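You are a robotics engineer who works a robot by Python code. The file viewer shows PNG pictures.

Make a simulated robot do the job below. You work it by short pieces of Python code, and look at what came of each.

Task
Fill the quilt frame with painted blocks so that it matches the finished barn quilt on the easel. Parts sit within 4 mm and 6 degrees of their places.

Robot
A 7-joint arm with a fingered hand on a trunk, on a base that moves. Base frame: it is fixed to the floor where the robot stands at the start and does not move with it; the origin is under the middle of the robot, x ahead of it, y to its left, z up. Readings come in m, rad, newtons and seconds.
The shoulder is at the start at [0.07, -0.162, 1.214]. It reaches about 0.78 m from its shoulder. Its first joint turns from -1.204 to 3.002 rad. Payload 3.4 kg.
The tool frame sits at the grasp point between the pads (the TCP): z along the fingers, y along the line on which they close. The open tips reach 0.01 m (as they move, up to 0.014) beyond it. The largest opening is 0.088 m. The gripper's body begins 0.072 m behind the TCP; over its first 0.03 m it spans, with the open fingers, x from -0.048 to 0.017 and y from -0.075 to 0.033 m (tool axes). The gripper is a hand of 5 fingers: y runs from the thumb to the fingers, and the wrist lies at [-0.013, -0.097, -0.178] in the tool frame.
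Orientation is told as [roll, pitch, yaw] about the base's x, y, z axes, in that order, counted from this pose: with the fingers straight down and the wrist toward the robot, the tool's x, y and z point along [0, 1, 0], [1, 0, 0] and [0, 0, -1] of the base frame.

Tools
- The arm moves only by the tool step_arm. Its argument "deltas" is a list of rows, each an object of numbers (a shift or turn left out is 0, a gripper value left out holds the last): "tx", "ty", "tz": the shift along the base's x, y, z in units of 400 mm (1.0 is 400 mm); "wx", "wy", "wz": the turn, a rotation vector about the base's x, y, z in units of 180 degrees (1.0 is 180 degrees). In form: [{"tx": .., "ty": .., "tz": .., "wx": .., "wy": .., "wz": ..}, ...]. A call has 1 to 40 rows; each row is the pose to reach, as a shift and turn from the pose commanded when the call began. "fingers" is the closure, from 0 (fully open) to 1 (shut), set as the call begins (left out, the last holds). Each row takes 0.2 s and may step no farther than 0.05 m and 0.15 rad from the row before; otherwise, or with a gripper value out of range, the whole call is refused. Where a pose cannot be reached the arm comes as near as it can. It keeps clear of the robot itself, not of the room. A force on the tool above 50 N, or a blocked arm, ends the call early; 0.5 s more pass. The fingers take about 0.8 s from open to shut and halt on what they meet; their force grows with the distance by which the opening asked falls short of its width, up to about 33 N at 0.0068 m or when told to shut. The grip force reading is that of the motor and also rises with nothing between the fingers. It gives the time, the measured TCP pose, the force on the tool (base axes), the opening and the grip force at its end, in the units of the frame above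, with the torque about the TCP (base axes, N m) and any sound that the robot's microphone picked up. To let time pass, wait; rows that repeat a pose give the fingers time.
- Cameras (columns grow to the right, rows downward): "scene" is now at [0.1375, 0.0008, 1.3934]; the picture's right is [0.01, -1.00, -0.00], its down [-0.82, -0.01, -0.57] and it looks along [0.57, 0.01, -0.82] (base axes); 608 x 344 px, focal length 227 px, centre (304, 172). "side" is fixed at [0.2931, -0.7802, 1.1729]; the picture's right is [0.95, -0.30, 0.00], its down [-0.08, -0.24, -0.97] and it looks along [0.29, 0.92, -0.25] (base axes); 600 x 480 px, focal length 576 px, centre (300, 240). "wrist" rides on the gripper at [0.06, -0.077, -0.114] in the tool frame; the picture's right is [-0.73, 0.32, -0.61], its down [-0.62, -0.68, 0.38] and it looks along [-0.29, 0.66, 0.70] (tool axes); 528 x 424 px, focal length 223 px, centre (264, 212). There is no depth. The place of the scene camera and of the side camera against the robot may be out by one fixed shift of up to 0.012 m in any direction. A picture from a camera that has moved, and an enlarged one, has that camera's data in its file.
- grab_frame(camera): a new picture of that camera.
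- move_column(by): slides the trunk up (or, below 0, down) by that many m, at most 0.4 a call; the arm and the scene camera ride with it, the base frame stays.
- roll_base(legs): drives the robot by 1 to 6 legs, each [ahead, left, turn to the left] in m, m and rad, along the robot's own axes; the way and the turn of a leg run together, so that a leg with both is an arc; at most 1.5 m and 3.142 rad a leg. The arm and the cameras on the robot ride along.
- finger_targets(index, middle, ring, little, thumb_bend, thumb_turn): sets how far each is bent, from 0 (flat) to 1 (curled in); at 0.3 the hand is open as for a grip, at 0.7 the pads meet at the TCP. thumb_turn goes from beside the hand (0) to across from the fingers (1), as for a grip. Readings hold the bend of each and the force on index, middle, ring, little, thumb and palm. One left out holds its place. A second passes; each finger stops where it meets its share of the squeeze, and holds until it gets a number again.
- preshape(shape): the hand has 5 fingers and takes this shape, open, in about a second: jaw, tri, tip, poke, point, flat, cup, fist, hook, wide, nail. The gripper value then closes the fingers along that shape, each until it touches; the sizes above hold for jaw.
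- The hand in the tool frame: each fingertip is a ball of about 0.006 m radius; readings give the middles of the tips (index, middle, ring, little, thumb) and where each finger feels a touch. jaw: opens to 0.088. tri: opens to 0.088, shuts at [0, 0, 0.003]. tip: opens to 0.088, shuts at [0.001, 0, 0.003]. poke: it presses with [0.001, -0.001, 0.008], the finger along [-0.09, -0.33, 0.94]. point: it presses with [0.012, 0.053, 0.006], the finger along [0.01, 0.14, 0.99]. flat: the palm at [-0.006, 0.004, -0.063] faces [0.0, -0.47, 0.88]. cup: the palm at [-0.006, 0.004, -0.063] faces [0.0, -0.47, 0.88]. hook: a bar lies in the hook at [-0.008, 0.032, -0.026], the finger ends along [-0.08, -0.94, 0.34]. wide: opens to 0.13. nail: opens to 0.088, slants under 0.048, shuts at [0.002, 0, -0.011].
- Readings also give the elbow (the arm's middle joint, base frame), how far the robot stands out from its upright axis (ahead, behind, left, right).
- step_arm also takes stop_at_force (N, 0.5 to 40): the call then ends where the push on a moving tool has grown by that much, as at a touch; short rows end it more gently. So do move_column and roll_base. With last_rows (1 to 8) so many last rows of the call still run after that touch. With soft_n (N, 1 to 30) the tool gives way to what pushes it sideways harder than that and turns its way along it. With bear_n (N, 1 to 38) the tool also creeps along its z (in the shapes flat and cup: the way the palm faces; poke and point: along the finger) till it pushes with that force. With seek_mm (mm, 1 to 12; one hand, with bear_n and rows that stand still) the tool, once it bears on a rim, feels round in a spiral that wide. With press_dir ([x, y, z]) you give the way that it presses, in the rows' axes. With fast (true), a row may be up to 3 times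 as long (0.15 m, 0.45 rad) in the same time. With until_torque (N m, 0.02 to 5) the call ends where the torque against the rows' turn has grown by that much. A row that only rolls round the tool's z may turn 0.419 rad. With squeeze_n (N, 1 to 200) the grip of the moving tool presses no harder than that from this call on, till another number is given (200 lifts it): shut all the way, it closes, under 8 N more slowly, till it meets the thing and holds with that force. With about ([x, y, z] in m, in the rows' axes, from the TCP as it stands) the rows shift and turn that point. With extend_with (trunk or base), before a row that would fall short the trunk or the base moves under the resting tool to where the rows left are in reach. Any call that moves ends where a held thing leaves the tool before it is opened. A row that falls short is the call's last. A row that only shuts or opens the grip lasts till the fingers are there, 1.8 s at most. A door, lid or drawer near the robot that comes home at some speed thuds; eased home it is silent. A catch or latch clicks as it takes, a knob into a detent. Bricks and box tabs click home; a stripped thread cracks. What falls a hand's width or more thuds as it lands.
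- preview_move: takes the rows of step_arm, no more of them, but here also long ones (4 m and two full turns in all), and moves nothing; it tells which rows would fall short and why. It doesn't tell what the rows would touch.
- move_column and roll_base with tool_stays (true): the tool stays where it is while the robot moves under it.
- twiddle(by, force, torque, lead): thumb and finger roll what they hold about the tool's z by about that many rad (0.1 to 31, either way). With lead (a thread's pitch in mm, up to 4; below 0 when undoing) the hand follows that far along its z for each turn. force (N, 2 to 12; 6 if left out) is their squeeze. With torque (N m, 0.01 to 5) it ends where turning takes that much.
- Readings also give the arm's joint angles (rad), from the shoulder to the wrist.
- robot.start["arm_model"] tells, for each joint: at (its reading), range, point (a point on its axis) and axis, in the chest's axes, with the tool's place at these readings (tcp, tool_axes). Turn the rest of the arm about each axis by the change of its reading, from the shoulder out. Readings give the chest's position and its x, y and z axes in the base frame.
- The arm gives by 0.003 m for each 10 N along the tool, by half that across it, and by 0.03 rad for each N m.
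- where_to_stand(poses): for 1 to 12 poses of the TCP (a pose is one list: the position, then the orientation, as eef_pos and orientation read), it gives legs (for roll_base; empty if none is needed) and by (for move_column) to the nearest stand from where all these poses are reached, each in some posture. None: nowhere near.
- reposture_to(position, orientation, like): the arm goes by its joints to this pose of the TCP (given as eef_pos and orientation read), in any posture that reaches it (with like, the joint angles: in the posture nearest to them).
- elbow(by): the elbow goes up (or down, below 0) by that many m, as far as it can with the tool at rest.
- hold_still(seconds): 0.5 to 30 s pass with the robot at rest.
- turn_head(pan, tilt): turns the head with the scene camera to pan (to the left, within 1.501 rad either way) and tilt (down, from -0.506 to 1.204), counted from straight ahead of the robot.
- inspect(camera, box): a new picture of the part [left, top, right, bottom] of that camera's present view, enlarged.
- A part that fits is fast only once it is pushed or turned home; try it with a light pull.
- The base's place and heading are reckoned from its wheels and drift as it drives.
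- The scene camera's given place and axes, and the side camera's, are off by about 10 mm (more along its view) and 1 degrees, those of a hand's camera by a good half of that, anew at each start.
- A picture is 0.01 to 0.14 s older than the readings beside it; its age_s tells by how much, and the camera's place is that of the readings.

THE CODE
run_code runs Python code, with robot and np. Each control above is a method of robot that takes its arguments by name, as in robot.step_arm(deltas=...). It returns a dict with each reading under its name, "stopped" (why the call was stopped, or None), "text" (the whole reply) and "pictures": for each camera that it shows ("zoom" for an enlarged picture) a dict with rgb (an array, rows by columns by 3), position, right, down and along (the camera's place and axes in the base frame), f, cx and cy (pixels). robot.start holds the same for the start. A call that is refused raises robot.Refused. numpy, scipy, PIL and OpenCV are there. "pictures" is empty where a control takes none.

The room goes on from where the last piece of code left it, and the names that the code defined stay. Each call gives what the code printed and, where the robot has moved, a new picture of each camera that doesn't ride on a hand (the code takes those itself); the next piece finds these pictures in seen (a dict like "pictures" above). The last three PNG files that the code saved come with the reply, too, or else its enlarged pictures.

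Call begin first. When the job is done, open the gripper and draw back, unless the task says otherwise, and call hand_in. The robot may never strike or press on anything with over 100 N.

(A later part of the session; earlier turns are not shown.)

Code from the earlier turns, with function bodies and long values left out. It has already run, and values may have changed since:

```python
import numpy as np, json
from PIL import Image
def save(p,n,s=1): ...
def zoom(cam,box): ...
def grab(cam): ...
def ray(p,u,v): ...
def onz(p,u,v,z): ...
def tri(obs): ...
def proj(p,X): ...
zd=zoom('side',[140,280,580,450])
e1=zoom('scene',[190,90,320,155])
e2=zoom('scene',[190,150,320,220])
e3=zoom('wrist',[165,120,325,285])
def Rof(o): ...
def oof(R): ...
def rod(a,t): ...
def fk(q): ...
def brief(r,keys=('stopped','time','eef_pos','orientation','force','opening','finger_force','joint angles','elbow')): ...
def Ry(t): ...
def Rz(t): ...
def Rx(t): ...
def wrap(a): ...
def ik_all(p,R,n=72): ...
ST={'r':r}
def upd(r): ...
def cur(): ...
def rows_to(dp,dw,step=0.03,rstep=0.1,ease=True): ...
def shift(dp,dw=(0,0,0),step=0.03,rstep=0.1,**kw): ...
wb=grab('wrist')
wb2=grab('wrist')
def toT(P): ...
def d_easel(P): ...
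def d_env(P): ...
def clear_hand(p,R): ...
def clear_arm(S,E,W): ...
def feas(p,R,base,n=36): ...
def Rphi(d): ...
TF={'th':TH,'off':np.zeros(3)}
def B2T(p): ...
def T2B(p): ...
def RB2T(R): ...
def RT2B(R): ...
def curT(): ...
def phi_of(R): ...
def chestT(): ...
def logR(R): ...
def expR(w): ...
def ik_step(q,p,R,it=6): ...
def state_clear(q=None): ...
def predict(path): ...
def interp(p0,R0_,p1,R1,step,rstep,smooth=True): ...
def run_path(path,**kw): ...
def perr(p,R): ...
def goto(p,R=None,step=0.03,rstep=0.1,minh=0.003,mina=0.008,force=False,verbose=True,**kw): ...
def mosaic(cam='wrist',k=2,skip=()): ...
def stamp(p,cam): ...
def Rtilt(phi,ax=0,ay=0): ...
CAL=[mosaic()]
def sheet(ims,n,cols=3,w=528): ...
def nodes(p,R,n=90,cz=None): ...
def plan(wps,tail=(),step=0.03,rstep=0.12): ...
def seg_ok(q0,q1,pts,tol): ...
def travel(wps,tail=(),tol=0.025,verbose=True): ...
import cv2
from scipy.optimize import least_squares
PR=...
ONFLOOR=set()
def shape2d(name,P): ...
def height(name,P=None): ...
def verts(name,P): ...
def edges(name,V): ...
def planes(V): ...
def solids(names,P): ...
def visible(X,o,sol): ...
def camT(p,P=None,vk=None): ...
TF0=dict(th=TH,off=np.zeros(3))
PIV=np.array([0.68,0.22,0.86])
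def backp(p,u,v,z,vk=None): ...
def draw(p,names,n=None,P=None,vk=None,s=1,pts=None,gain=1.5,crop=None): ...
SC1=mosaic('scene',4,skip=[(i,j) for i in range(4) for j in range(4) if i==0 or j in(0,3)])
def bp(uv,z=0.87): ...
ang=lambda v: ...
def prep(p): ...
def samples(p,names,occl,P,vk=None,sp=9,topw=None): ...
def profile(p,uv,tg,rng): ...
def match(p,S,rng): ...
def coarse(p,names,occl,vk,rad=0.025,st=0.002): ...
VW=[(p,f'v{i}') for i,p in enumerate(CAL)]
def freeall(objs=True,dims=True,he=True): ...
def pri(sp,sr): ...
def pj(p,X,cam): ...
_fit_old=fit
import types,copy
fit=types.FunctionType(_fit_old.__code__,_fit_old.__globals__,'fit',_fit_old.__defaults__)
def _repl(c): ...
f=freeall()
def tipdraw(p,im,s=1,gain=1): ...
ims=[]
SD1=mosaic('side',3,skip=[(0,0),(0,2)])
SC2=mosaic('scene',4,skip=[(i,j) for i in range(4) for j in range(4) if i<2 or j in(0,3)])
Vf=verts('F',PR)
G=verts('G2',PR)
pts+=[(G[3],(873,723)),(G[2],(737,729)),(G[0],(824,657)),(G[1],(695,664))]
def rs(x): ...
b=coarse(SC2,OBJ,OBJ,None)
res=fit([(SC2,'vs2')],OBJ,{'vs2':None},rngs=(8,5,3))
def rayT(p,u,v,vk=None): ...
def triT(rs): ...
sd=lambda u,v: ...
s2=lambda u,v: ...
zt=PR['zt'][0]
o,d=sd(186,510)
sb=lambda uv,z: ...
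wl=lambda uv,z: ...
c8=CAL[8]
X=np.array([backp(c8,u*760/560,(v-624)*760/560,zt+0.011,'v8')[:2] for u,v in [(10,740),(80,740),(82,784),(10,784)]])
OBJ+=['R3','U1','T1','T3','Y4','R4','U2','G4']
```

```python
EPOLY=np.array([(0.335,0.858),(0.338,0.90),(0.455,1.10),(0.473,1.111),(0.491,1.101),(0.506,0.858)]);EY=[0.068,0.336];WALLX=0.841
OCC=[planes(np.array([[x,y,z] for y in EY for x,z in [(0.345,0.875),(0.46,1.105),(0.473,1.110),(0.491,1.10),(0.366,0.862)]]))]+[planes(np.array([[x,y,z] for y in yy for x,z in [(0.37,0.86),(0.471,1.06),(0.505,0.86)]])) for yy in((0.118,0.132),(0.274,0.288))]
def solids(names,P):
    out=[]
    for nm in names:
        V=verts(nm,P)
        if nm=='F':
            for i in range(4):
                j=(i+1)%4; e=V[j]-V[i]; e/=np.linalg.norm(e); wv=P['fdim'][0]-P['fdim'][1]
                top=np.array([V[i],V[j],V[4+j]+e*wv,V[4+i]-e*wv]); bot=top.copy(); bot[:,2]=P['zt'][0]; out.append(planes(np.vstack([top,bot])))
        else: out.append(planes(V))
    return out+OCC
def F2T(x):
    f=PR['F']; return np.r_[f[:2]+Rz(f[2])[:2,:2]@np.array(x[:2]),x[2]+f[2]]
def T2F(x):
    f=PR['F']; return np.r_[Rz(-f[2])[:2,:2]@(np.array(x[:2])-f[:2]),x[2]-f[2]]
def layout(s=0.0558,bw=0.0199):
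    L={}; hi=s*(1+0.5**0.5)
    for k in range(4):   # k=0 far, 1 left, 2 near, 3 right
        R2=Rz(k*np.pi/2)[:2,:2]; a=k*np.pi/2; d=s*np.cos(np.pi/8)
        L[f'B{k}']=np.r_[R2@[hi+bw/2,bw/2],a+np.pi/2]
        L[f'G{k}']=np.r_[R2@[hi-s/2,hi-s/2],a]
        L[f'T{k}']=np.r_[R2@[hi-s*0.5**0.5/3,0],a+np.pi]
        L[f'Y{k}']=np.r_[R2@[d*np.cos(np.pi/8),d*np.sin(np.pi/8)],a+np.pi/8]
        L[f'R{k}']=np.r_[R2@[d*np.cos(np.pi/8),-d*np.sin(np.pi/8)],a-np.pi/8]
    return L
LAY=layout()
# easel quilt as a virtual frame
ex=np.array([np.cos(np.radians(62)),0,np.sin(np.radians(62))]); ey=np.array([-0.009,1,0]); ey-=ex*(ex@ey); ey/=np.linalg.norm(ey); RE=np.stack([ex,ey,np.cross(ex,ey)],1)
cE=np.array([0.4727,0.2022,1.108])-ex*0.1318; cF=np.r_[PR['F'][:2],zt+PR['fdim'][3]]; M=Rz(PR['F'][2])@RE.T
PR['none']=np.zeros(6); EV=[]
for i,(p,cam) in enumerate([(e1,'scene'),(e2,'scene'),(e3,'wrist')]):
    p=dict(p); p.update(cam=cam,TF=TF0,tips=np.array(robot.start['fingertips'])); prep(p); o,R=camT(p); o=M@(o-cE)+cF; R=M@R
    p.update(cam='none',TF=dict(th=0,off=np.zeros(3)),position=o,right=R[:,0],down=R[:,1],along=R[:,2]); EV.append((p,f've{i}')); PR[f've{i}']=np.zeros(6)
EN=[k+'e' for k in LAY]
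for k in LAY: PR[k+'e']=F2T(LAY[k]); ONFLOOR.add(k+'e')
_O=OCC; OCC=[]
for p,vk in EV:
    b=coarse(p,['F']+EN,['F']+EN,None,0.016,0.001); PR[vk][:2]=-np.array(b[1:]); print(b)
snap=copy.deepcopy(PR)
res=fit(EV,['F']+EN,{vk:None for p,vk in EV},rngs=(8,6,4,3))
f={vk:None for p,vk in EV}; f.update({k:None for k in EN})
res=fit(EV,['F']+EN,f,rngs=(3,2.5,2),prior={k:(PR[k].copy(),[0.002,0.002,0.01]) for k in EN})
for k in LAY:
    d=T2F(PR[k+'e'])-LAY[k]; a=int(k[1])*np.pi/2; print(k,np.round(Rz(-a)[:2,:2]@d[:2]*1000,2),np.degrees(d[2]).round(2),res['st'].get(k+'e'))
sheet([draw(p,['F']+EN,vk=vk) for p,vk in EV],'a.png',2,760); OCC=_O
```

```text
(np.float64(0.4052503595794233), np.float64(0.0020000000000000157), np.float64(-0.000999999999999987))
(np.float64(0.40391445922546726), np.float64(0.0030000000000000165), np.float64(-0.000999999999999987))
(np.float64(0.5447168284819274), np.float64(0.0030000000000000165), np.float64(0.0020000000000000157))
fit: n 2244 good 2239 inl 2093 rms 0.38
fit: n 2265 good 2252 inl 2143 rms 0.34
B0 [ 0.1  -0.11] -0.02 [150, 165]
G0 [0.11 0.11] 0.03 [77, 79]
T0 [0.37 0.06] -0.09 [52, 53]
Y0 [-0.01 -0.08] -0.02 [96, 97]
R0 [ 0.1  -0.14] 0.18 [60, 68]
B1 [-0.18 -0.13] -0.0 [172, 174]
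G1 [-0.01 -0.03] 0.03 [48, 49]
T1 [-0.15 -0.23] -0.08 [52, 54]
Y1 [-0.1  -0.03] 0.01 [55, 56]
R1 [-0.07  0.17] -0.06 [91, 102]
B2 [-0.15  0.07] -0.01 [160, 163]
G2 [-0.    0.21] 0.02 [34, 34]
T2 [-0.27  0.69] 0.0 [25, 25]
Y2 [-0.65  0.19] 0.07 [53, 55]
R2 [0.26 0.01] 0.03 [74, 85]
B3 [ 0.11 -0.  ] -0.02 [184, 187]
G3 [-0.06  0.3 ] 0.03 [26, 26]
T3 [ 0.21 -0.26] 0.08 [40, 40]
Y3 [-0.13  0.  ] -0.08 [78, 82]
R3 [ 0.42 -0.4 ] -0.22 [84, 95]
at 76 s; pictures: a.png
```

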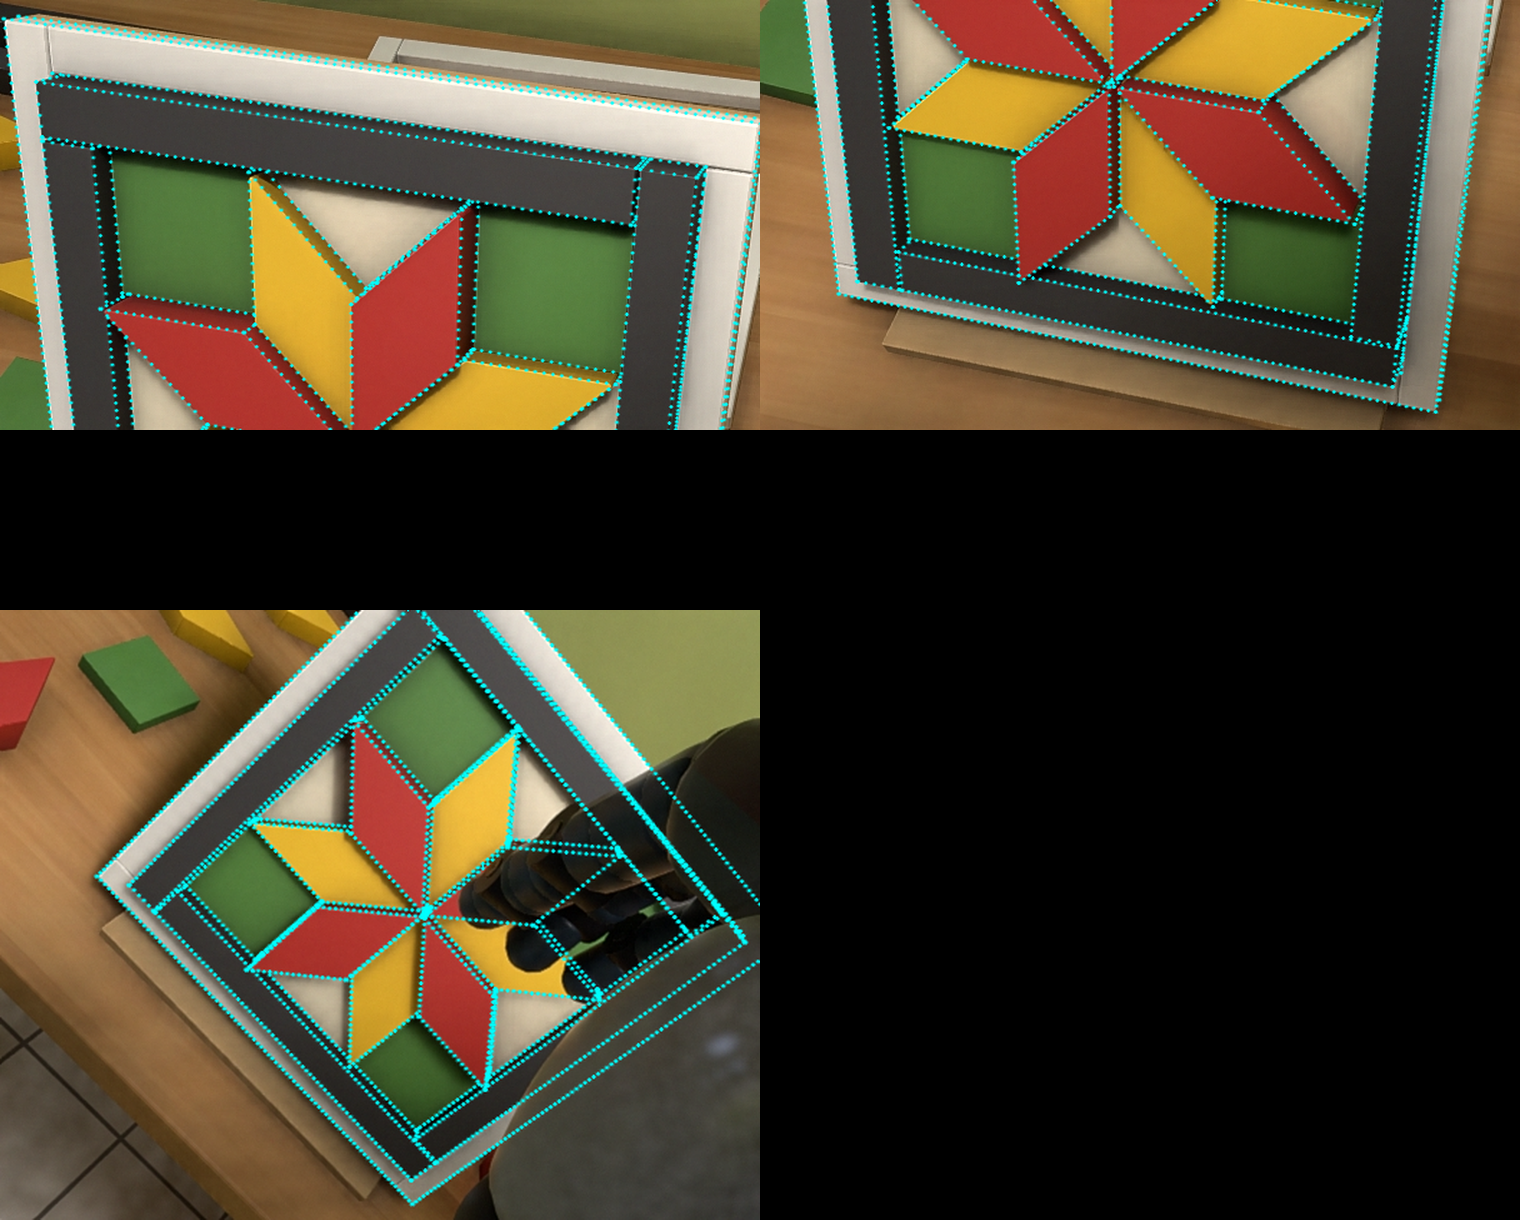

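```python
import pickle
for k in EN: PR.pop(k); ONFLOOR.discard(k)
def store(): pickle.dump(dict(PR=PR,TF=TF,ONFLOOR=ONFLOOR),open('state.pkl','wb'))
store()
ZF=PR['zt'][0]+PR['fdim'][2]
r=upd(robot.turn_head(pan=0.0,tilt=0.95))
r=travel([([0.68,0.12,1.02],45),([0.68,0.2,0.92],45)],tail=[([0.68,0.2,0.88],45)])
for f in (0.3,0.4,0.5,0.6,0.7,0.8,0.9,1.0,0.55):
    r=upd(robot.step_arm(deltas=[{}]*4,fingers=f,squeeze_n=6)); t=np.array(r['fingertips']); print(f,r['opening'],t[0],t[4],r['finger_force'],r['eef_pos'])
r=goto([0.68,0.2,ZF+0.02],45)
z=zoom('side',[340,240,440,310]); save(z,'a.png')
```

```text
3 legs; at [0.6803 0.2007 0.9196] phi 44.9 err [-0.3 -0.7  0.4] q [0.857, 0.478, -1.787, 1.59, 0.265, -0.625, 0.97] clr [0.049 0.065] chz 1.4226
0.3 0.0633 [0.0008 0.0369 0.0043] [-0.0005 -0.0371  0.0033] 0.1 [0.7066, 0.0624, 0.9198]
0.4 0.0551 [0.0004 0.0324 0.004 ] [ 0.     -0.0324  0.0026] 0.1 [0.7066, 0.0624, 0.9198]
0.5 0.0436 [0.0003 0.029  0.0027] [ 0.0005 -0.0288  0.0022] 0.1 [0.7066, 0.0624, 0.9198]
0.6 0.0361 [-0.0006  0.0237  0.0017] [ 0.0006 -0.024   0.0017] 0.1 [0.7066, 0.0625, 0.9198]
0.7 0.0275 [0.     0.0189 0.0029] [-0.0005 -0.0194  0.0017] 0.0 [0.7066, 0.0625, 0.9198]
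0.8 0.0174 [0.0004 0.0147 0.0024] [ 0.     -0.0152  0.0013] 0.1 [0.7066, 0.0625, 0.9198]
0.9 0.0075 [0.0008 0.009  0.0044] [ 0.     -0.0104  0.0016] 0.0 [0.7066, 0.0625, 0.9198]
1.0 0.0 [0.0018 0.0021 0.0031] [-0.0004 -0.0051  0.0036] 5.8 [0.7066, 0.0625, 0.9198]
0.55 0.0402 [0.0002 0.0253 0.0031] [ 0.0006 -0.0271  0.0024] 0.0 [0.7066, 0.0624, 0.9198]
at [0.6787 0.1997 0.8911] phi 45.0 err mm [ 1.3  0.3 -0.6] deg [ 0.41  0.08 -0.03] q [0.798, 0.438, -1.777, 1.47, 0.225, -0.562, 0.96] pred [ 0.8   0.44 -1.78  1.47  0.22 -0.55  0.97] clr [0.047 0.055] chz 1.4227
at 97 s; pictures: scene, side, a.png
```

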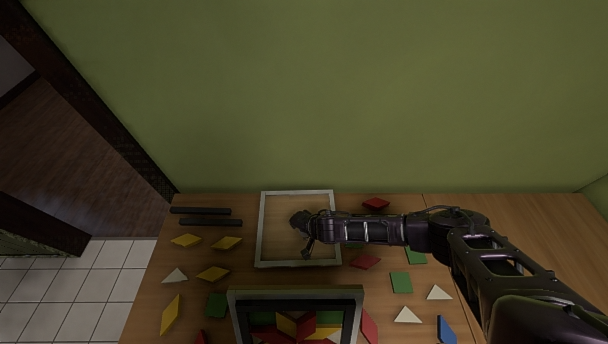

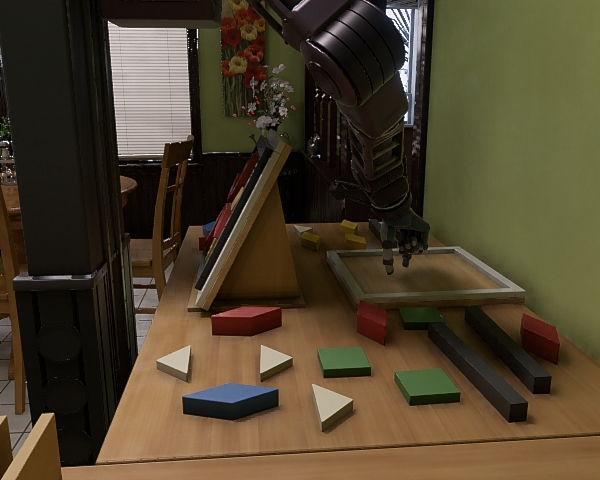

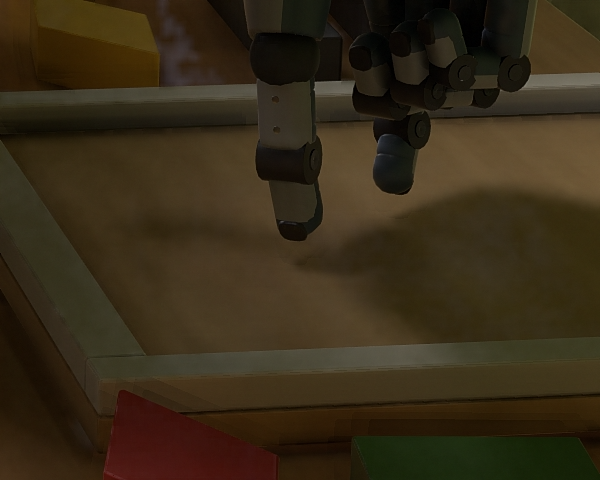

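```python
print(r['text'])
r=goto([0.68,0.2,1.0],45)
Fold=PR['F'].copy()
w=mosaic(); prep(w)
sdp=stamp(zoom('side',[290,180,590,420]),'side'); prep(sdp)
X=np.array([backp(SD1,u*3,v*3,zt+PR['fdim'][3])[:2] for u,v in [(357,293),(525,290),(459,247),(327,252)]]); print(X,X.mean(0))
b=coarse(w,['F'],['F'],None,0.06,0.003); print(b); PR['F'][:2]+=b[1:]
res=fit([(w,None),(sdp,None)],['F'],{'F':None},occl=OBJ,rngs=(14,10,6,4,3)); print(PR['F'],PR['F']-Fold,res['st'])
draw(w,OBJ,'a.png'); draw(sdp,OBJ,'b.png',s=1.7)
```

```text
time: 97.3
eef_pos: [0.7048, 0.0616, 0.8911]
orientation: [-0.006, 0.004, 0.587]
force: [0.5, -0.4, 1.3]
torque: [0.0, 0.02, -0.04]
opening: 0.0402
finger_force: 0.1
shape: tip
bend: [0.52, 0.93, 0.95, 0.96, 0.5, 1.0]
finger forces: [0.0, 0.0, 0.0, 0.1, 0.1, 0.1]
fingertips: [[0.0002, 0.0253, 0.0031], [-0.0082, -0.0042, -0.0395], [-0.0206, -0.0059, -0.0457], [-0.0297, -0.007, -0.0516], [0.0006, -0.0271, 0.0024]]
joint angles: [0.798, 0.438, -1.777, 1.47, 0.225, -0.562, 0.96]
elbow: [0.5156, -0.1842, 1.2168]
joints allow a turn about the tool's z of: [1.396, -0.698]
trunk travel left (down, up): [-0.909, 0.031]
robot x, y, heading: [0.3038, 0.1328, -0.201]
stands out: [0.46, 0.261, 0.261, 0.338]
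chest position: [0.302, 0.1315, 1.4227]
chest axes: [[0.9791, -0.2033, -0.0006], [0.2033, 0.9791, 0.0011], [0.0004, -0.0012, 1.0]]
head pan, tilt: [0.002, 0.951]
at [0.6818 0.2003 1.0002] phi 45.0 err mm [-1.8 -0.3 -0.2] deg [-0.24  0.24  0.02] q [0.997, 0.569, -1.759, 1.871, 0.396, -0.81, 0.941] pred [ 1.01  0.57 -1.77  1.88  0.4  -0.81  0.95] clr [0.057 0.1  ] chz 1.4228
[[0.5891 0.0947]
 [0.8479 0.0842]
 [0.8376 0.3384]
 [0.5755 0.3265]] [0.7125 0.211 ]
(np.float64(0.4557580836175682), np.float64(0.045000000000000095), np.float64(-0.011999999999999955))
fit: n 641 good 641 inl 631 rms 0.54
[0.7115 0.2054 0.0291] [ 0.0447 -0.0126 -0.0012] {'F': [631, 641]}
at 98 s; pictures: scene, side, a.png, b.png
```

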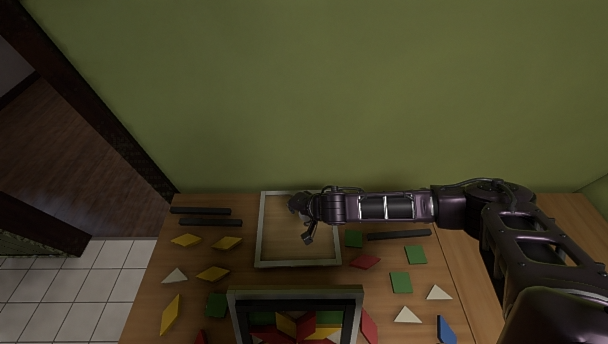

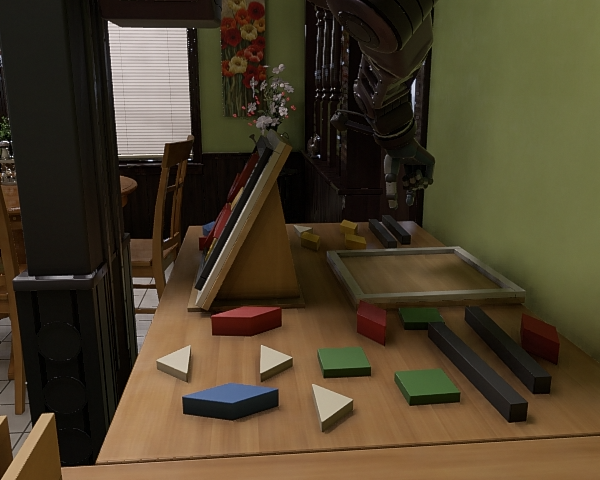

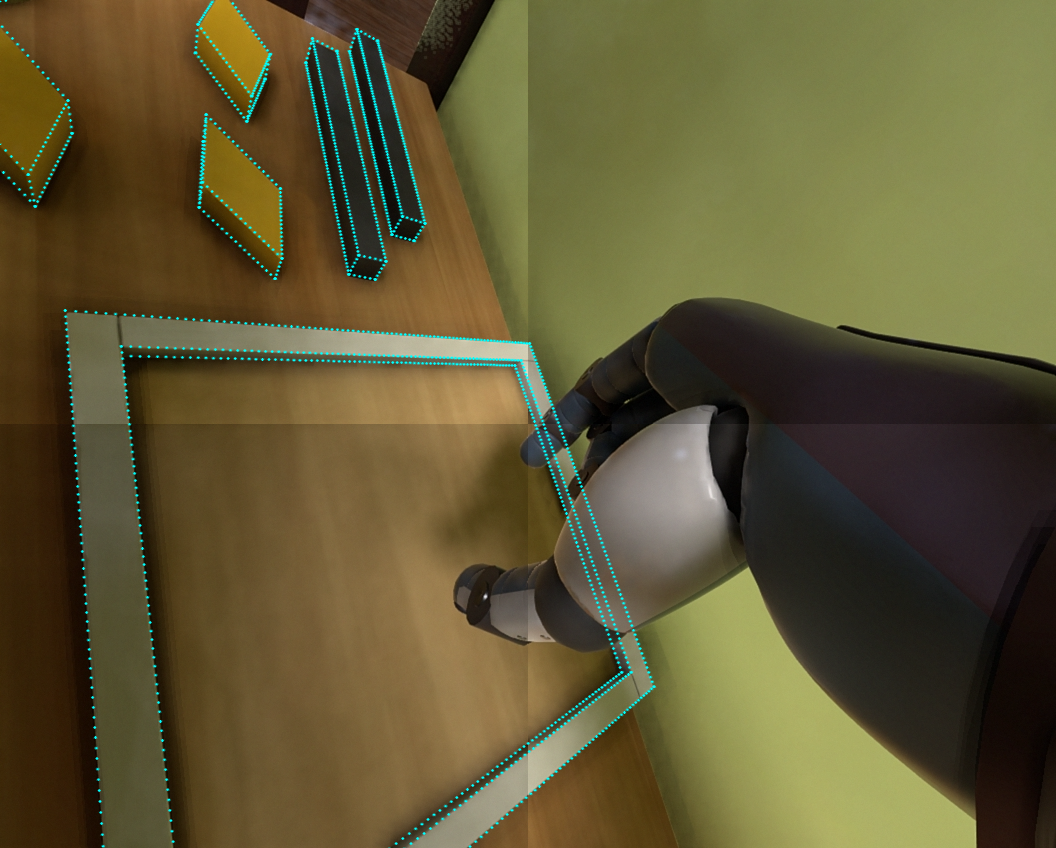

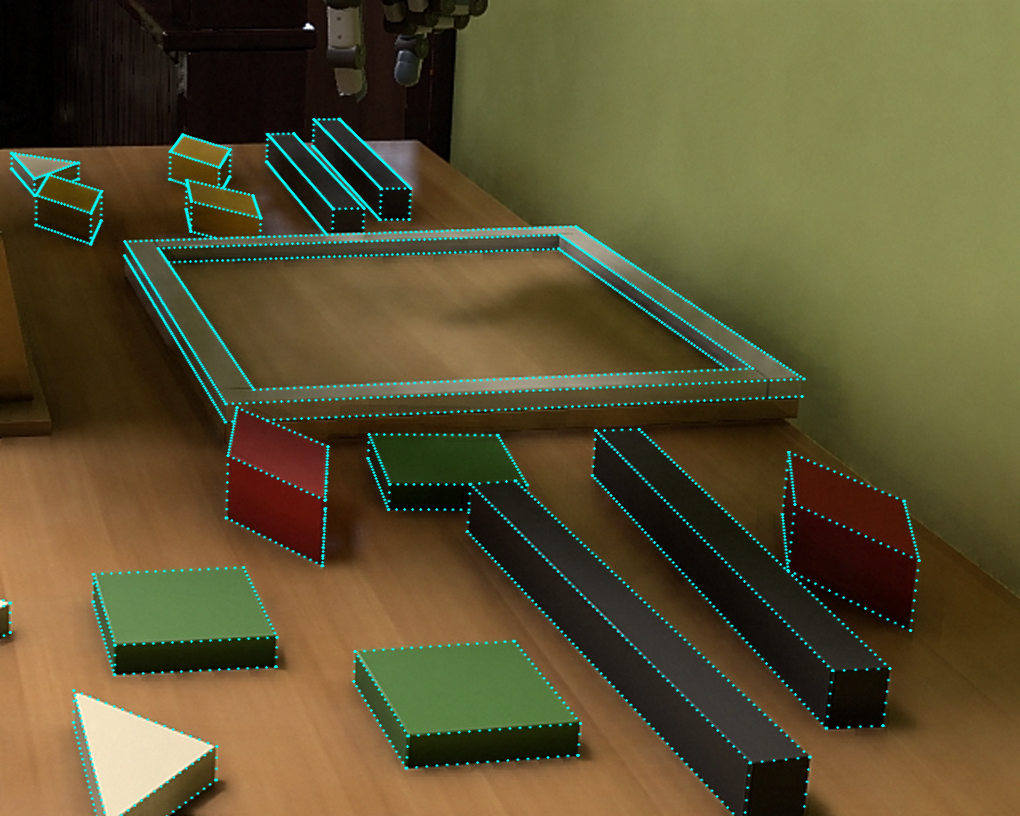

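```python
def hl(o,d): n=np.array([-d[1],d[0]]); n/=np.linalg.norm(n); return n,n@o[:2]
for a in [(877,140),(870,300)]:
  for b in [(0,55),(100,183)]:
    n1,d1=hl(*sd(*a)); n2,d2=hl(*s2(*b)); print(np.linalg.solve([n1,n2],[d1,d2]))
for uv in [(440,105),(490,0)]:
    n3,d3=hl(*rayT(w,*uv)); print(np.linalg.solve([n3,n2],[d3,d2]),np.linalg.solve([n3,n1],[d3,d1]))
print(verts('F',PR)[:4])
z=zoom('side',[480,255,580,335]); save(np.clip(z['rgb']*1.5,0,255).astype(np.uint8),'a.png',1.4)
```

```text
[0.8674 0.672 ]
[0.868 0.674]
[0.8695 0.6743]
[0.8702 0.6763]
[0.8707 0.6769] [0.8699 0.6755]
[0.8599 0.6653] [0.8757 0.6938]
[[0.8394 0.341  0.8788]
 [0.5759 0.3333 0.8788]
 [0.5836 0.0699 0.8788]
 [0.8471 0.0776 0.8788]]
at 98 s; pictures: a.png
```

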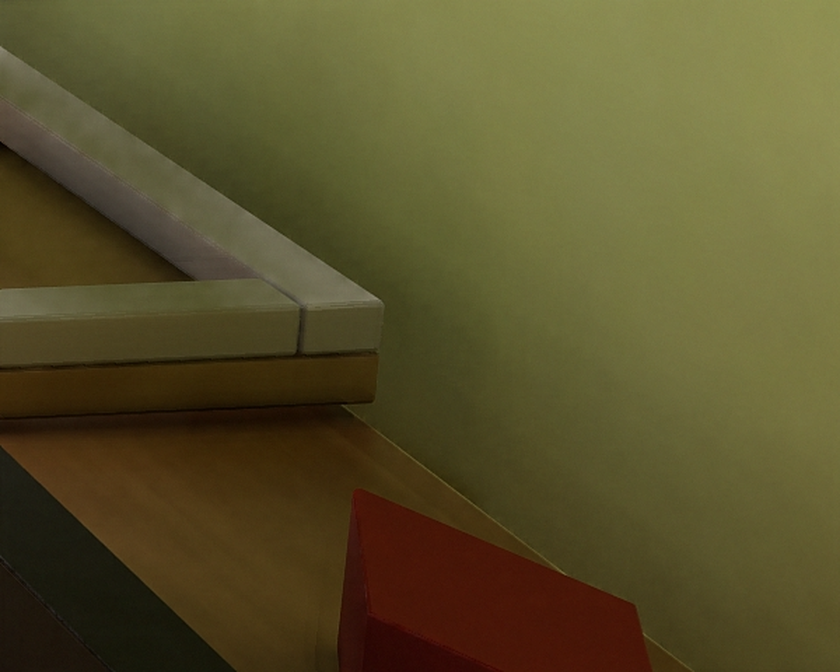

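```python
WALLX=0.866
r=goto([0.70,0.2,ZF+0.016],45)
def hold(t=0.6):
    r=upd(robot.hold_still(seconds=t)); return r
r=hold(); print(r.get('mean force'),r['force'])
for i in range(12):
    r=shift([0,0,-0.001]); r=hold(); f=np.array(r.get('mean force',r['force'])); print(curT()[0]-[0,0,ZF],f,r['finger forces'],np.array(r['fingertips'])[[0,4],2])
    if f[2]>1.5: break
z=stamp(zoom('side',[370,240,450,300]),'side'); save(np.clip(z['rgb']*1.5,0,255).astype(np.uint8),'a.png',1.2)
r=shift([0,0,0.01])
```

```text
at [0.7003 0.2005 0.8853] phi 45.3 err mm [-0.3 -0.5  1.2] deg [ 0.04 -0.04 -0.26] q [0.822, 0.401, -1.784, 1.365, 0.302, -0.489, 0.906] pred [ 0.83  0.41 -1.78  1.37  0.3  -0.49  0.91] clr [0.067 0.068] chz 1.4245
[0.09, 0.38, -0.29] [0.3, 0.6, -0.1]
[0.6987 0.1999 0.0137] [ 0.19 -0.13  0.2 ] [0.0, 0.1, 0.0, 0.0, 0.0, 0.0] [0.0031 0.0024]
[0.6981 0.2004 0.0126] [ 0.05 -0.2  -0.1 ] [0.0, 0.1, 0.0, 0.0, 0.1, 0.0] [0.0031 0.0024]
[0.6986 0.1988 0.0131] [-0.03  0.22  0.21] [0.0, 0.0, 0.1, 0.1, 0.1, 0.0] [0.0031 0.0024]
[0.6996 0.1999 0.0105] [-0.38  0.15  0.02] [0.0, 0.1, 0.1, 0.0, 0.1, 0.0] [0.0031 0.0024]
[0.6993 0.2    0.01  ] [ 0.39 -0.27  2.1 ] [2.3, 0.1, 0.0, 0.1, 0.0, 0.0] [0.0031 0.0024]
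at 106 s; pictures: scene, side, a.png
```

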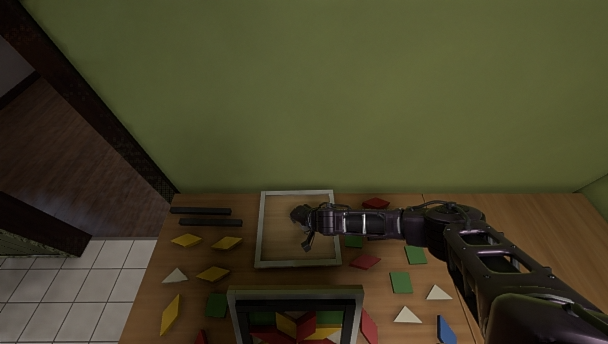

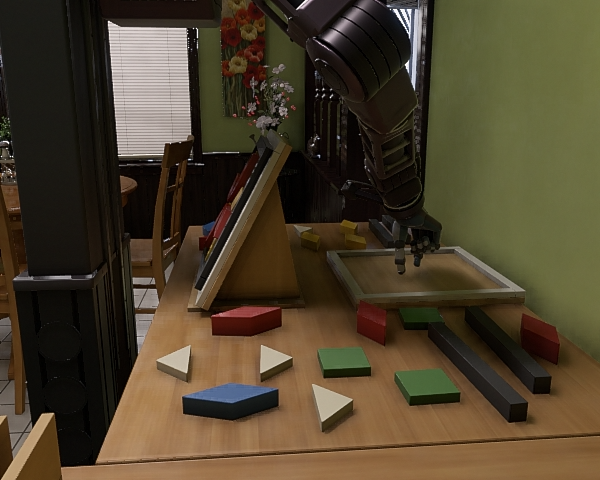

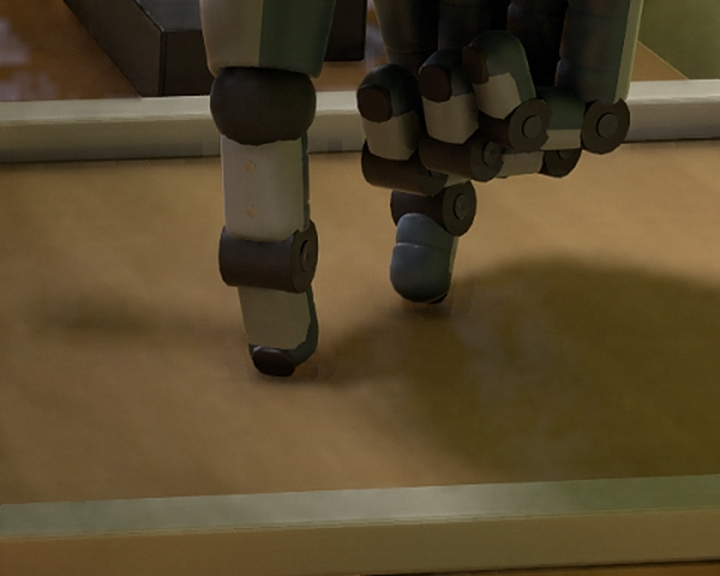

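```python
PR['vv']=np.zeros(6)
def tcpT(p,vk='vv'):
    "TCP pose at the time of picture p, corrected by the view's fit"
    tf=p['TF']; o=p['tcp'][0]@Rz(tf['th'])+tf['off']; R=Rz(-tf['th'])@p['tcp'][1]
    if vk is None: return o,R
    v=PR[vk]; dR=expR(v[3:]); return dR@(o-PIV)+PIV+v[:3],dR@R
def locate(names,occl=None,k=2,rngs=(7,4,2.5),sp=0.001,sr=0.002,verbose=False):
    p=mosaic('wrist',k,skip=[(1,1)] if k==2 else [(0,2),(1,2),(2,2)]); prep(p); p['mask'][p['rgb'].max(2)==0]=1
    PR['vv']=np.zeros(6); res=fit([(p,'vv')],names,{'vv':None},occl=occl or OBJ,rngs=rngs,prior={'vv':(0,[sp]*3+[sr]*3)},verbose=verbose)
    return p,res
r=goto([0.76,0.26,ZF+0.03],45)
cum=np.zeros(3); log=[]
for d in [(0,0,0),(0.001,0,0),(0.001,0,0),(0,0.001,0),(0,0.0005,0),(0,0,-0.002),(0,0,-0.002),(0,0,-0.005),(0,0,0.005),(-0.0005,0,0),(0,0,0),(0,0,0)]:
    r=shift(d); cum+=d
    p,res=locate(['F','B3','B4','Y1','Y2','Y3'])
    a,Ra=tcpT(p); b,Rb=tcpT(p,None)
    log.append((a-cum,b-cum)); print(np.array(d)*1000,'vis',np.round((a-cum-[0.76,0.26,ZF+0.03])*1000,2),np.round(np.degrees(logR(Ra@Rphi(45).T)),2),'read',np.round((b-cum-[0.76,0.26,ZF+0.03])*1000,2),np.round(np.degrees(logR(Rb@Rphi(45).T)),2),r['chest position'][2],r['time'])
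print(res['sd'],res['st'])
```

```text
at [0.7603 0.2621 0.9003] phi 45.1 err mm [-0.3 -2.1  0.2] deg [ 0.12 -0.12 -0.15] q [0.969, 0.133, -1.916, 1.03, 0.623, -0.382, 0.805] pred [ 0.96  0.14 -1.89  1.04  0.62 -0.39  0.79] clr [0.058 0.111] chz 1.4255
[0 0 0] vis [-0.86 -1.32 -0.03] [-0.07  0.    0.04] read [-0.77  0.3  -0.35] [-0.08 -0.    0.15] 1.4245 108.6
[1. 0. 0.] vis [-0.43 -0.23  0.95] [-0.07  0.01  0.1 ] read [0.64 0.99 0.95] [-0.08 -0.    0.15] 1.4245 109.0
[1. 0. 0.] vis [-2.03 -0.73 -0.6 ] [-0.03  0.01  0.13] read [-0.93  0.78 -0.45] [-0.04  0.04  0.15] 1.4245 109.4
[0. 1. 0.] vis [-1.05 -1.19  1.24] [-0.01 -0.04  0.11] read [ 0.07  0.39 -0.05] [-0.08 -0.    0.15] 1.4245 109.9
[0.  0.5 0. ] vis [-1.13 -1.67  1.23] [-0.01 -0.04  0.11] read [ 0.05 -0.02 -0.05] [-0.08 -0.    0.15] 1.4245 110.2
[ 0.  0. -2.] vis [-1.08 -0.11 -0.07] [-0.03  0.04  0.05] read [-0.42  1.32  0.15] [-0.04  0.04  0.15] 1.4245 110.7
[ 0.  0. -2.] vis [-2.31  1.55  0.38] [-0.04  0.02  0.12] read [-1.46  2.43  0.55] [-0.04  0.04  0.15] 1.4245 111.2
[ 0.  0. -5.] vis [-2.1  -0.58  0.69] [-0.08  0.    0.12] read [-0.54  1.39  1.35] [-0.08 -0.    0.15] 1.4245 111.8
[0. 0. 5.] vis [-3.06  1.39 -0.67] [-0.08  0.05  0.13] read [-1.4   2.14 -0.15] [-0.04  0.04  0.15] 1.4245 112.4
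[-0.5  0.   0. ] vis [-2.47  1.23 -0.68] [-0.08  0.07  0.13] read [-0.79  2.06 -0.15] [-0.04  0.04  0.15] 1.4245 112.6
[0 0 0] vis [-2.35  1.41 -0.54] [-0.12  0.03  0.13] read [-0.71  2.18 -0.05] [-0.08 -0.    0.15] 1.4245 112.9
[0 0 0] vis [-2.35  1.45 -0.48] [-0.11  0.03  0.13] read [-0.73  2.28 -0.05] [-0.08 -0.    0.15] 1.4245 113.2
{'vv': array([0.0002, 0.0002, 0.0004, 0.0015, 0.0015, 0.001 ])} {'F': [134, 135], 'B3': [48, 52], 'B4': [53, 69], 'Y2': [42, 57]}
at 113 s; pictures: scene, side, 243_zoom.png, 244_zoom.png, 245_zoom.png
```

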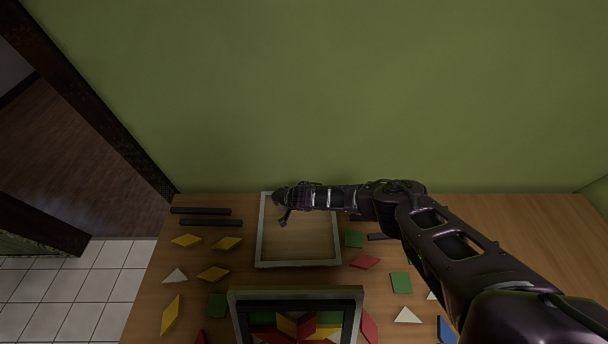

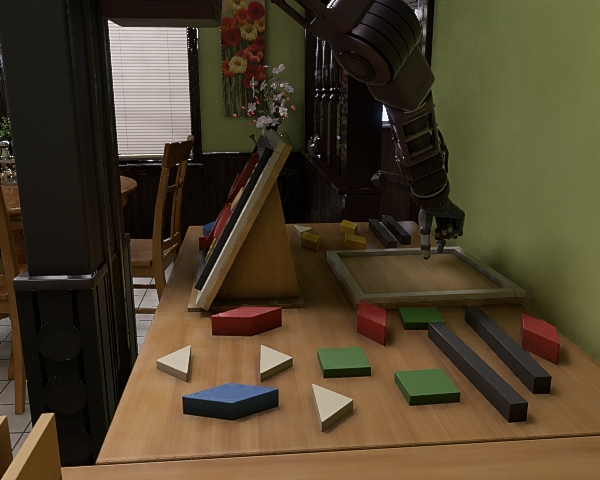

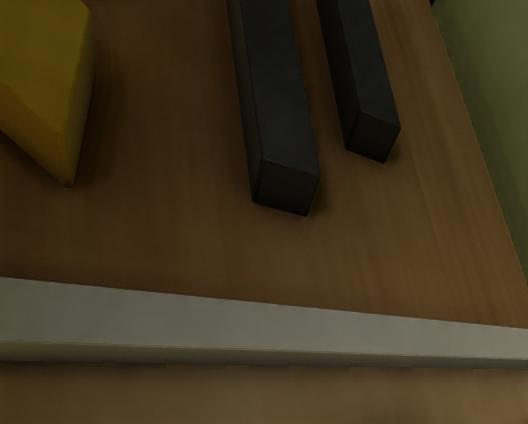

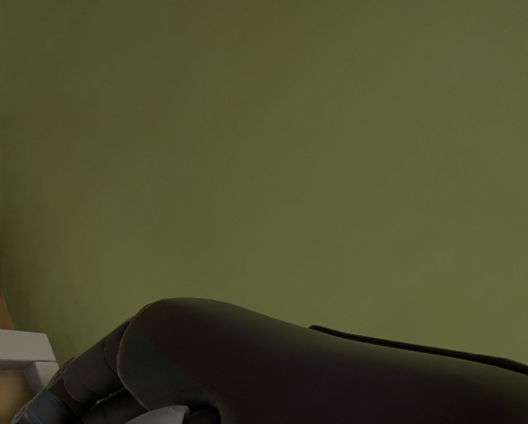

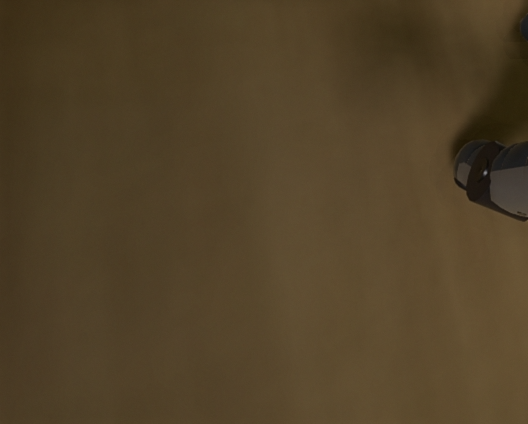

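```python
def nopic(): Image.new('RGB',(8,8)).save('n.png')
r=goto([0.70,0.27,ZF+0.04],80)
NAMES=['F','B3','B4','Y1','Y2','Y3','G4','T4','Y4']
def quick():
    p=stamp(zoom('wrist',[0,0,330,265]),'wrist'); prep(p); PR['vv']=np.zeros(6)
    fit([(p,'vv')],NAMES,{'vv':None},occl=OBJ,rngs=(6,3,2),prior={'vv':(0,[0.002]*3+[0.001]*3)},verbose=False); return tcpT(p),tcpT(p,None)
(p0,R0_),(b0,_)=quick(); last=[p0,R0_,b0]
def rep(tag):
    (a,Ra),(b,Rb)=quick(); print(tag,'moved',np.round((a-last[0])*1000,2),np.round(np.degrees(logR(Ra@last[1].T)),2),'read',np.round((b-last[2])*1000,2),'tot',np.round((a-p0)*1000,2)); last[:]=[a,Ra,b]
def shT(d,n=1,dw=(0,0,0),**kw):
    d=Rz(TF['th'])@np.array(d,float); dw=Rz(TF['th'])@np.array(dw,float)
    rows=[dict(zip(('tx','ty','tz','wx','wy','wz'),map(float,np.r_[d*t/0.4,dw*t/np.pi]))) for t in np.arange(1,n+1)/n]
    r=upd(robot.step_arm(deltas=rows,**kw))
    if r['stopped']: print('STOPPED:',r['stopped'])
    return r
for i in range(6): shT([0.0003,0,0]); rep('x+0.3')
for i in range(3): shT([0,0.0007,0]); rep('y+0.7')
for i in range(3): shT([0,0,-0.002],8); rep('z-2 in 8 rows')
for i in range(3): shT([0,0,0.002],2,stop_at_force=5); rep('z+2 guarded')
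for by in (-0.01,-0.005,0.015,-0.002,0.002):
    r=upd(robot.move_column(by=by)); rep(f'col {by}')
nopic()
```

```text
at [0.7001 0.2685 0.9098] phi 79.8 err mm [-0.1  1.5  0.7] deg [ 0.17 -0.03  0.25] q [1.269, -0.021, -2.574, 1.148, 0.986, 0.117, 0.588] pred [ 1.27 -0.02 -2.57  1.15  0.94  0.12  0.62] clr [0.098 0.121] chz 1.4245
x+0.3 moved [2.57 0.28 2.09] [-0.   -0.   -0.13] read [ 0.82 -0.04  1.3 ] tot [2.57 0.28 2.09]
x+0.3 moved [-0.09  0.37 -0.27] [0. 0. 0.] read [-0.16  0.27 -0.3 ] tot [2.48 0.65 1.82]
x+0.3 moved [-0.14 -0.15  0.04] [-0.    0.    0.05] read [-0.1  -0.02  0.  ] tot [2.34 0.49 1.87]
x+0.3 moved [1.27 0.08 0.21] [ 0.04 -0.    0.05] read [ 1.16 -0.68 -0.4 ] tot [3.61 0.58 2.07]
x+0.3 moved [-1.29 -0.82  1.29] [-0.02  0.    0.01] read [-0.41 -0.49  0.5 ] tot [ 2.32 -0.24  3.36]
x+0.3 moved [ 1.35 -0.13 -0.97] [ 0.01 -0.01 -0.03] read [0.71 0.04 0.1 ] tot [ 3.67 -0.38  2.39]
y+0.7 moved [-0.16  0.   -0.14] [0. 0. 0.] read [-0.12  0.08 -0.3 ] tot [ 3.51 -0.38  2.24]
y+0.7 moved [ 0.73  2.72 -0.38] [-0.03  0.01 -0.05] read [0.55 2.35 0.6 ] tot [4.24 2.35 1.86]
y+0.7 moved [-0.    0.13  0.11] [-0.   -0.01 -0.02] read [-0.02  0.1   0.1 ] tot [4.24 2.48 1.97]
z-2 in 8 rows moved [-0.59  0.02  0.29] [0.02 0.   0.03] read [ 0.41  1.51 -2.1 ] tot [3.65 2.5  2.26]
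z-2 in 8 rows moved [ 0.57 -0.32 -5.36] [-0.04  0.   -0.05] read [ 0.16 -1.29 -3.4 ] tot [ 4.22  2.18 -3.1 ]
z-2 in 8 rows moved [-0.95  0.76  0.51] [ 0.04 -0.01  0.09] read [-1.04 -0.41 -0.7 ] tot [ 3.27  2.94 -2.59]
z+2 guarded moved [ 0.08 -1.32 -0.  ] [-0.01  0.01  0.01] read [ 0.   -0.51  1.4 ] tot [ 3.35  1.62 -2.59]
z+2 guarded moved [-1.2   0.51  1.98] [0.01 0.   0.05] read [-0.94  0.12  1.5 ] tot [ 2.15  2.13 -0.61]
z+2 guarded moved [1.56 0.83 4.  ] [ 0.01 -0.   -0.11] read [1.74 0.45 2.4 ] tot [3.71 2.96 3.39]
col -0.01 moved [  0.14   0.02 -10.86] [0.   0.06 0.06] read [-0.35  1.25 -9.5 ] tot [ 3.85  2.98 -7.47]
col -0.005 moved [ 0.57 -0.37 -6.2 ] [-0.02 -0.07 -0.05] read [ 0.28 -1.37 -6.  ] tot [  4.42   2.61 -13.68]
col 0.015 moved [-1.12 -0.95 15.01] [-0.    0.    0.03] read [-0.9   0.94 14.6 ] tot [3.3  1.66 1.34]
col -0.002 moved [-0.41  0.27 -0.57] [ 0.01  0.   -0.03] read [ 0.31 -0.55 -0.2 ] tot [2.89 1.93 0.77]
col 0.002 moved [1.37 1.16 2.85] [ 0.01 -0.    0.06] read [0.39 0.08 1.5 ] tot [4.27 3.09 3.62]
at 131 s; pictures: scene, side, n.png
```

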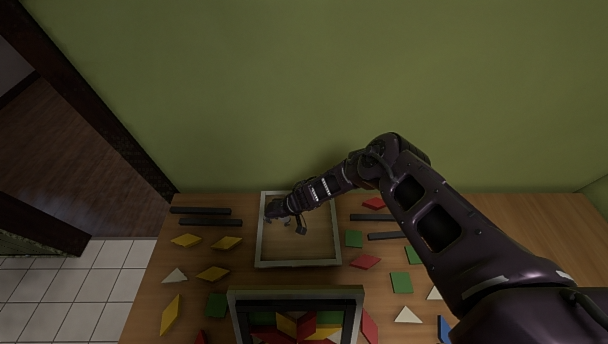

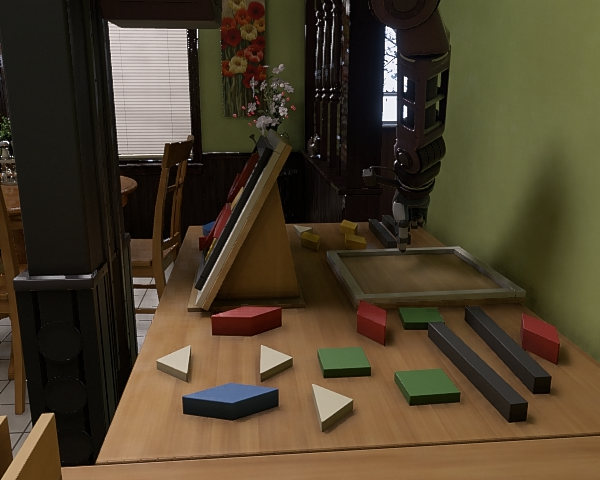

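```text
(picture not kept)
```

```python
r=hold()
uv=pj(SD1,curT()[0][None]+[0,0,0.012],camT(SD1))[0][0]/3; box=[uv[0]-30,uv[1]-40,uv[0]+45,uv[1]+20]
def sidez():
    z=stamp(zoom('side',box),'side'); return z
z0=sidez(); g0=cv2.cvtColor(z0['rgb'],cv2.COLOR_RGB2GRAY).astype(np.float32)
c=pj(z0,curT()[0][None]+[0,0,0.035],camT(z0)); cu,cv_=c[0][0].astype(int); mmpp=c[1][0]/z0['f']*1000; print(cu,cv_,mmpp)
tm=g0[cv_-45:cv_+45,cu-25:cu+60]
def sidepos():
    g=cv2.cvtColor(sidez()['rgb'],cv2.COLOR_RGB2GRAY).astype(np.float32); m=cv2.matchTemplate(g,tm,cv2.TM_CCOEFF_NORMED); i,j=np.unravel_index(m.argmax(),m.shape)
    sub=lambda a,b,c:0.5*(a-c)/(a-2*b+c)
    return np.array([j+sub(*m[i,j-1:j+2])-(cu-25),-(i+sub(*m[i-1:i+2,j])-(cv_-45))])*mmpp
(p0,R0_),(b0,_)=quick()
def rep(tag):
    (a,Ra),(b,Rb)=quick(); print(tag,'wrist',np.round((a-p0)*1000,2),'read',np.round((b-b0)*1000,2),'side x,z',np.round(sidepos(),2),ST['r']['time'])
rep('none')
for i in range(4): shT([0.0003,0,0]); rep('x+0.3'); hold(); rep('   held')
for i in range(3): shT([0,0,-0.002],8); rep('z-2'); hold(); rep('   held')
for i in range(3): shT([0,0,0.002],1); hold(); rep('z+2 held')
for by in (-0.01,0.01):
    r=upd(robot.move_column(by=by)); hold(); rep(f'col {by}')
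im=z0['rgb'].copy(); cv2.rectangle(im,(cu-25,cv_-45),(cu+60,cv_+45),(0,255,0)); save(im,'a.png')
```

```text
249 221 0.22404386022966666
none wrist [-0.   -0.01  0.  ] read [0. 0. 0.] side x,z [-0.  0.] 131.3
x+0.3 wrist [-0.   -0.02 -0.05] read [0. 0. 0.] side x,z [-0.02  0.02] 131.6
   held wrist [-0.05  0.12 -0.08] read [-0.02  0.1   0.  ] side x,z [-0.04  0.02] 132.2
x+0.3 wrist [-0.01 -0.01 -0.06] read [0. 0. 0.] side x,z [-0.03  0.02] 132.5
   held wrist [-0.   -0.01 -0.05] read [0. 0. 0.] side x,z [-0.02  0.02] 133.1
x+0.3 wrist [-0.02 -0.03 -0.03] read [0. 0. 0.] side x,z [-0.04  0.02] 133.4
   held wrist [-0.02 -0.01 -0.06] read [0. 0. 0.] side x,z [-0.04  0.02] 134.0
x+0.3 wrist [-0.21 -0.65  0.1 ] read [ 0.33 -0.14  0.  ] side x,z [ 0.85 -0.35] 134.4
   held wrist [-0.31 -0.41  0.15] read [0.18 0.14 0.2 ] side x,z [ 0.76 -0.23] 135.0
z-2 wrist [ 0.66 -0.63 -4.42] read [ 0.06 -0.29 -2.2 ] side x,z [ 0.67 -2.07] 136.7
   held wrist [ 0.56 -0.46 -4.37] read [-0.08 -0.12 -2.1 ] side x,z [ 0.52 -2.02] 137.3
z-2 wrist [-0.4   0.7  -4.64] read [ 0.9   1.61 -4.1 ] side x,z [ 0.83 -4.1 ] 139.1
   held wrist [-0.49  0.72 -4.63] read [ 0.78  1.69 -4.1 ] side x,z [ 0.6  -4.24] 139.7
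z-2 wrist [-0.01 -0.39 -7.95] read [ 0.74  0.35 -6.1 ] side x,z [ 0.71 -5.64] 141.6
   held wrist [-0.15 -0.2  -8.22] read [ 0.61  0.53 -6.3 ] side x,z [ 0.46 -5.89] 142.2
z+2 held wrist [ 0.77 -0.51 -4.55] read [ 1.1  -0.39 -3.3 ] side x,z [ 0.44 -3.55] 143.3
z+2 held wrist [ 0.77  0.37 -2.27] read [ 1.04  0.92 -0.9 ] side x,z [ 0.41 -1.77] 144.4
z+2 held wrist [ 0.55  0.14 -1.96] read [0.16 0.24 0.2 ] side x,z [ 1.59 -0.26] 145.5
col -0.01 wrist [ -0.49  -1.6  -10.26] read [ 0.63 -0.59 -9.3 ] side x,z [ 0.83 -9.96] 146.9
col 0.01 wrist [-0.74 -1.73 -1.93] read [ 0.04  0.31 -0.7 ] side x,z [1.07 0.22] 148.4
at 148 s; pictures: scene, side, a.png
```

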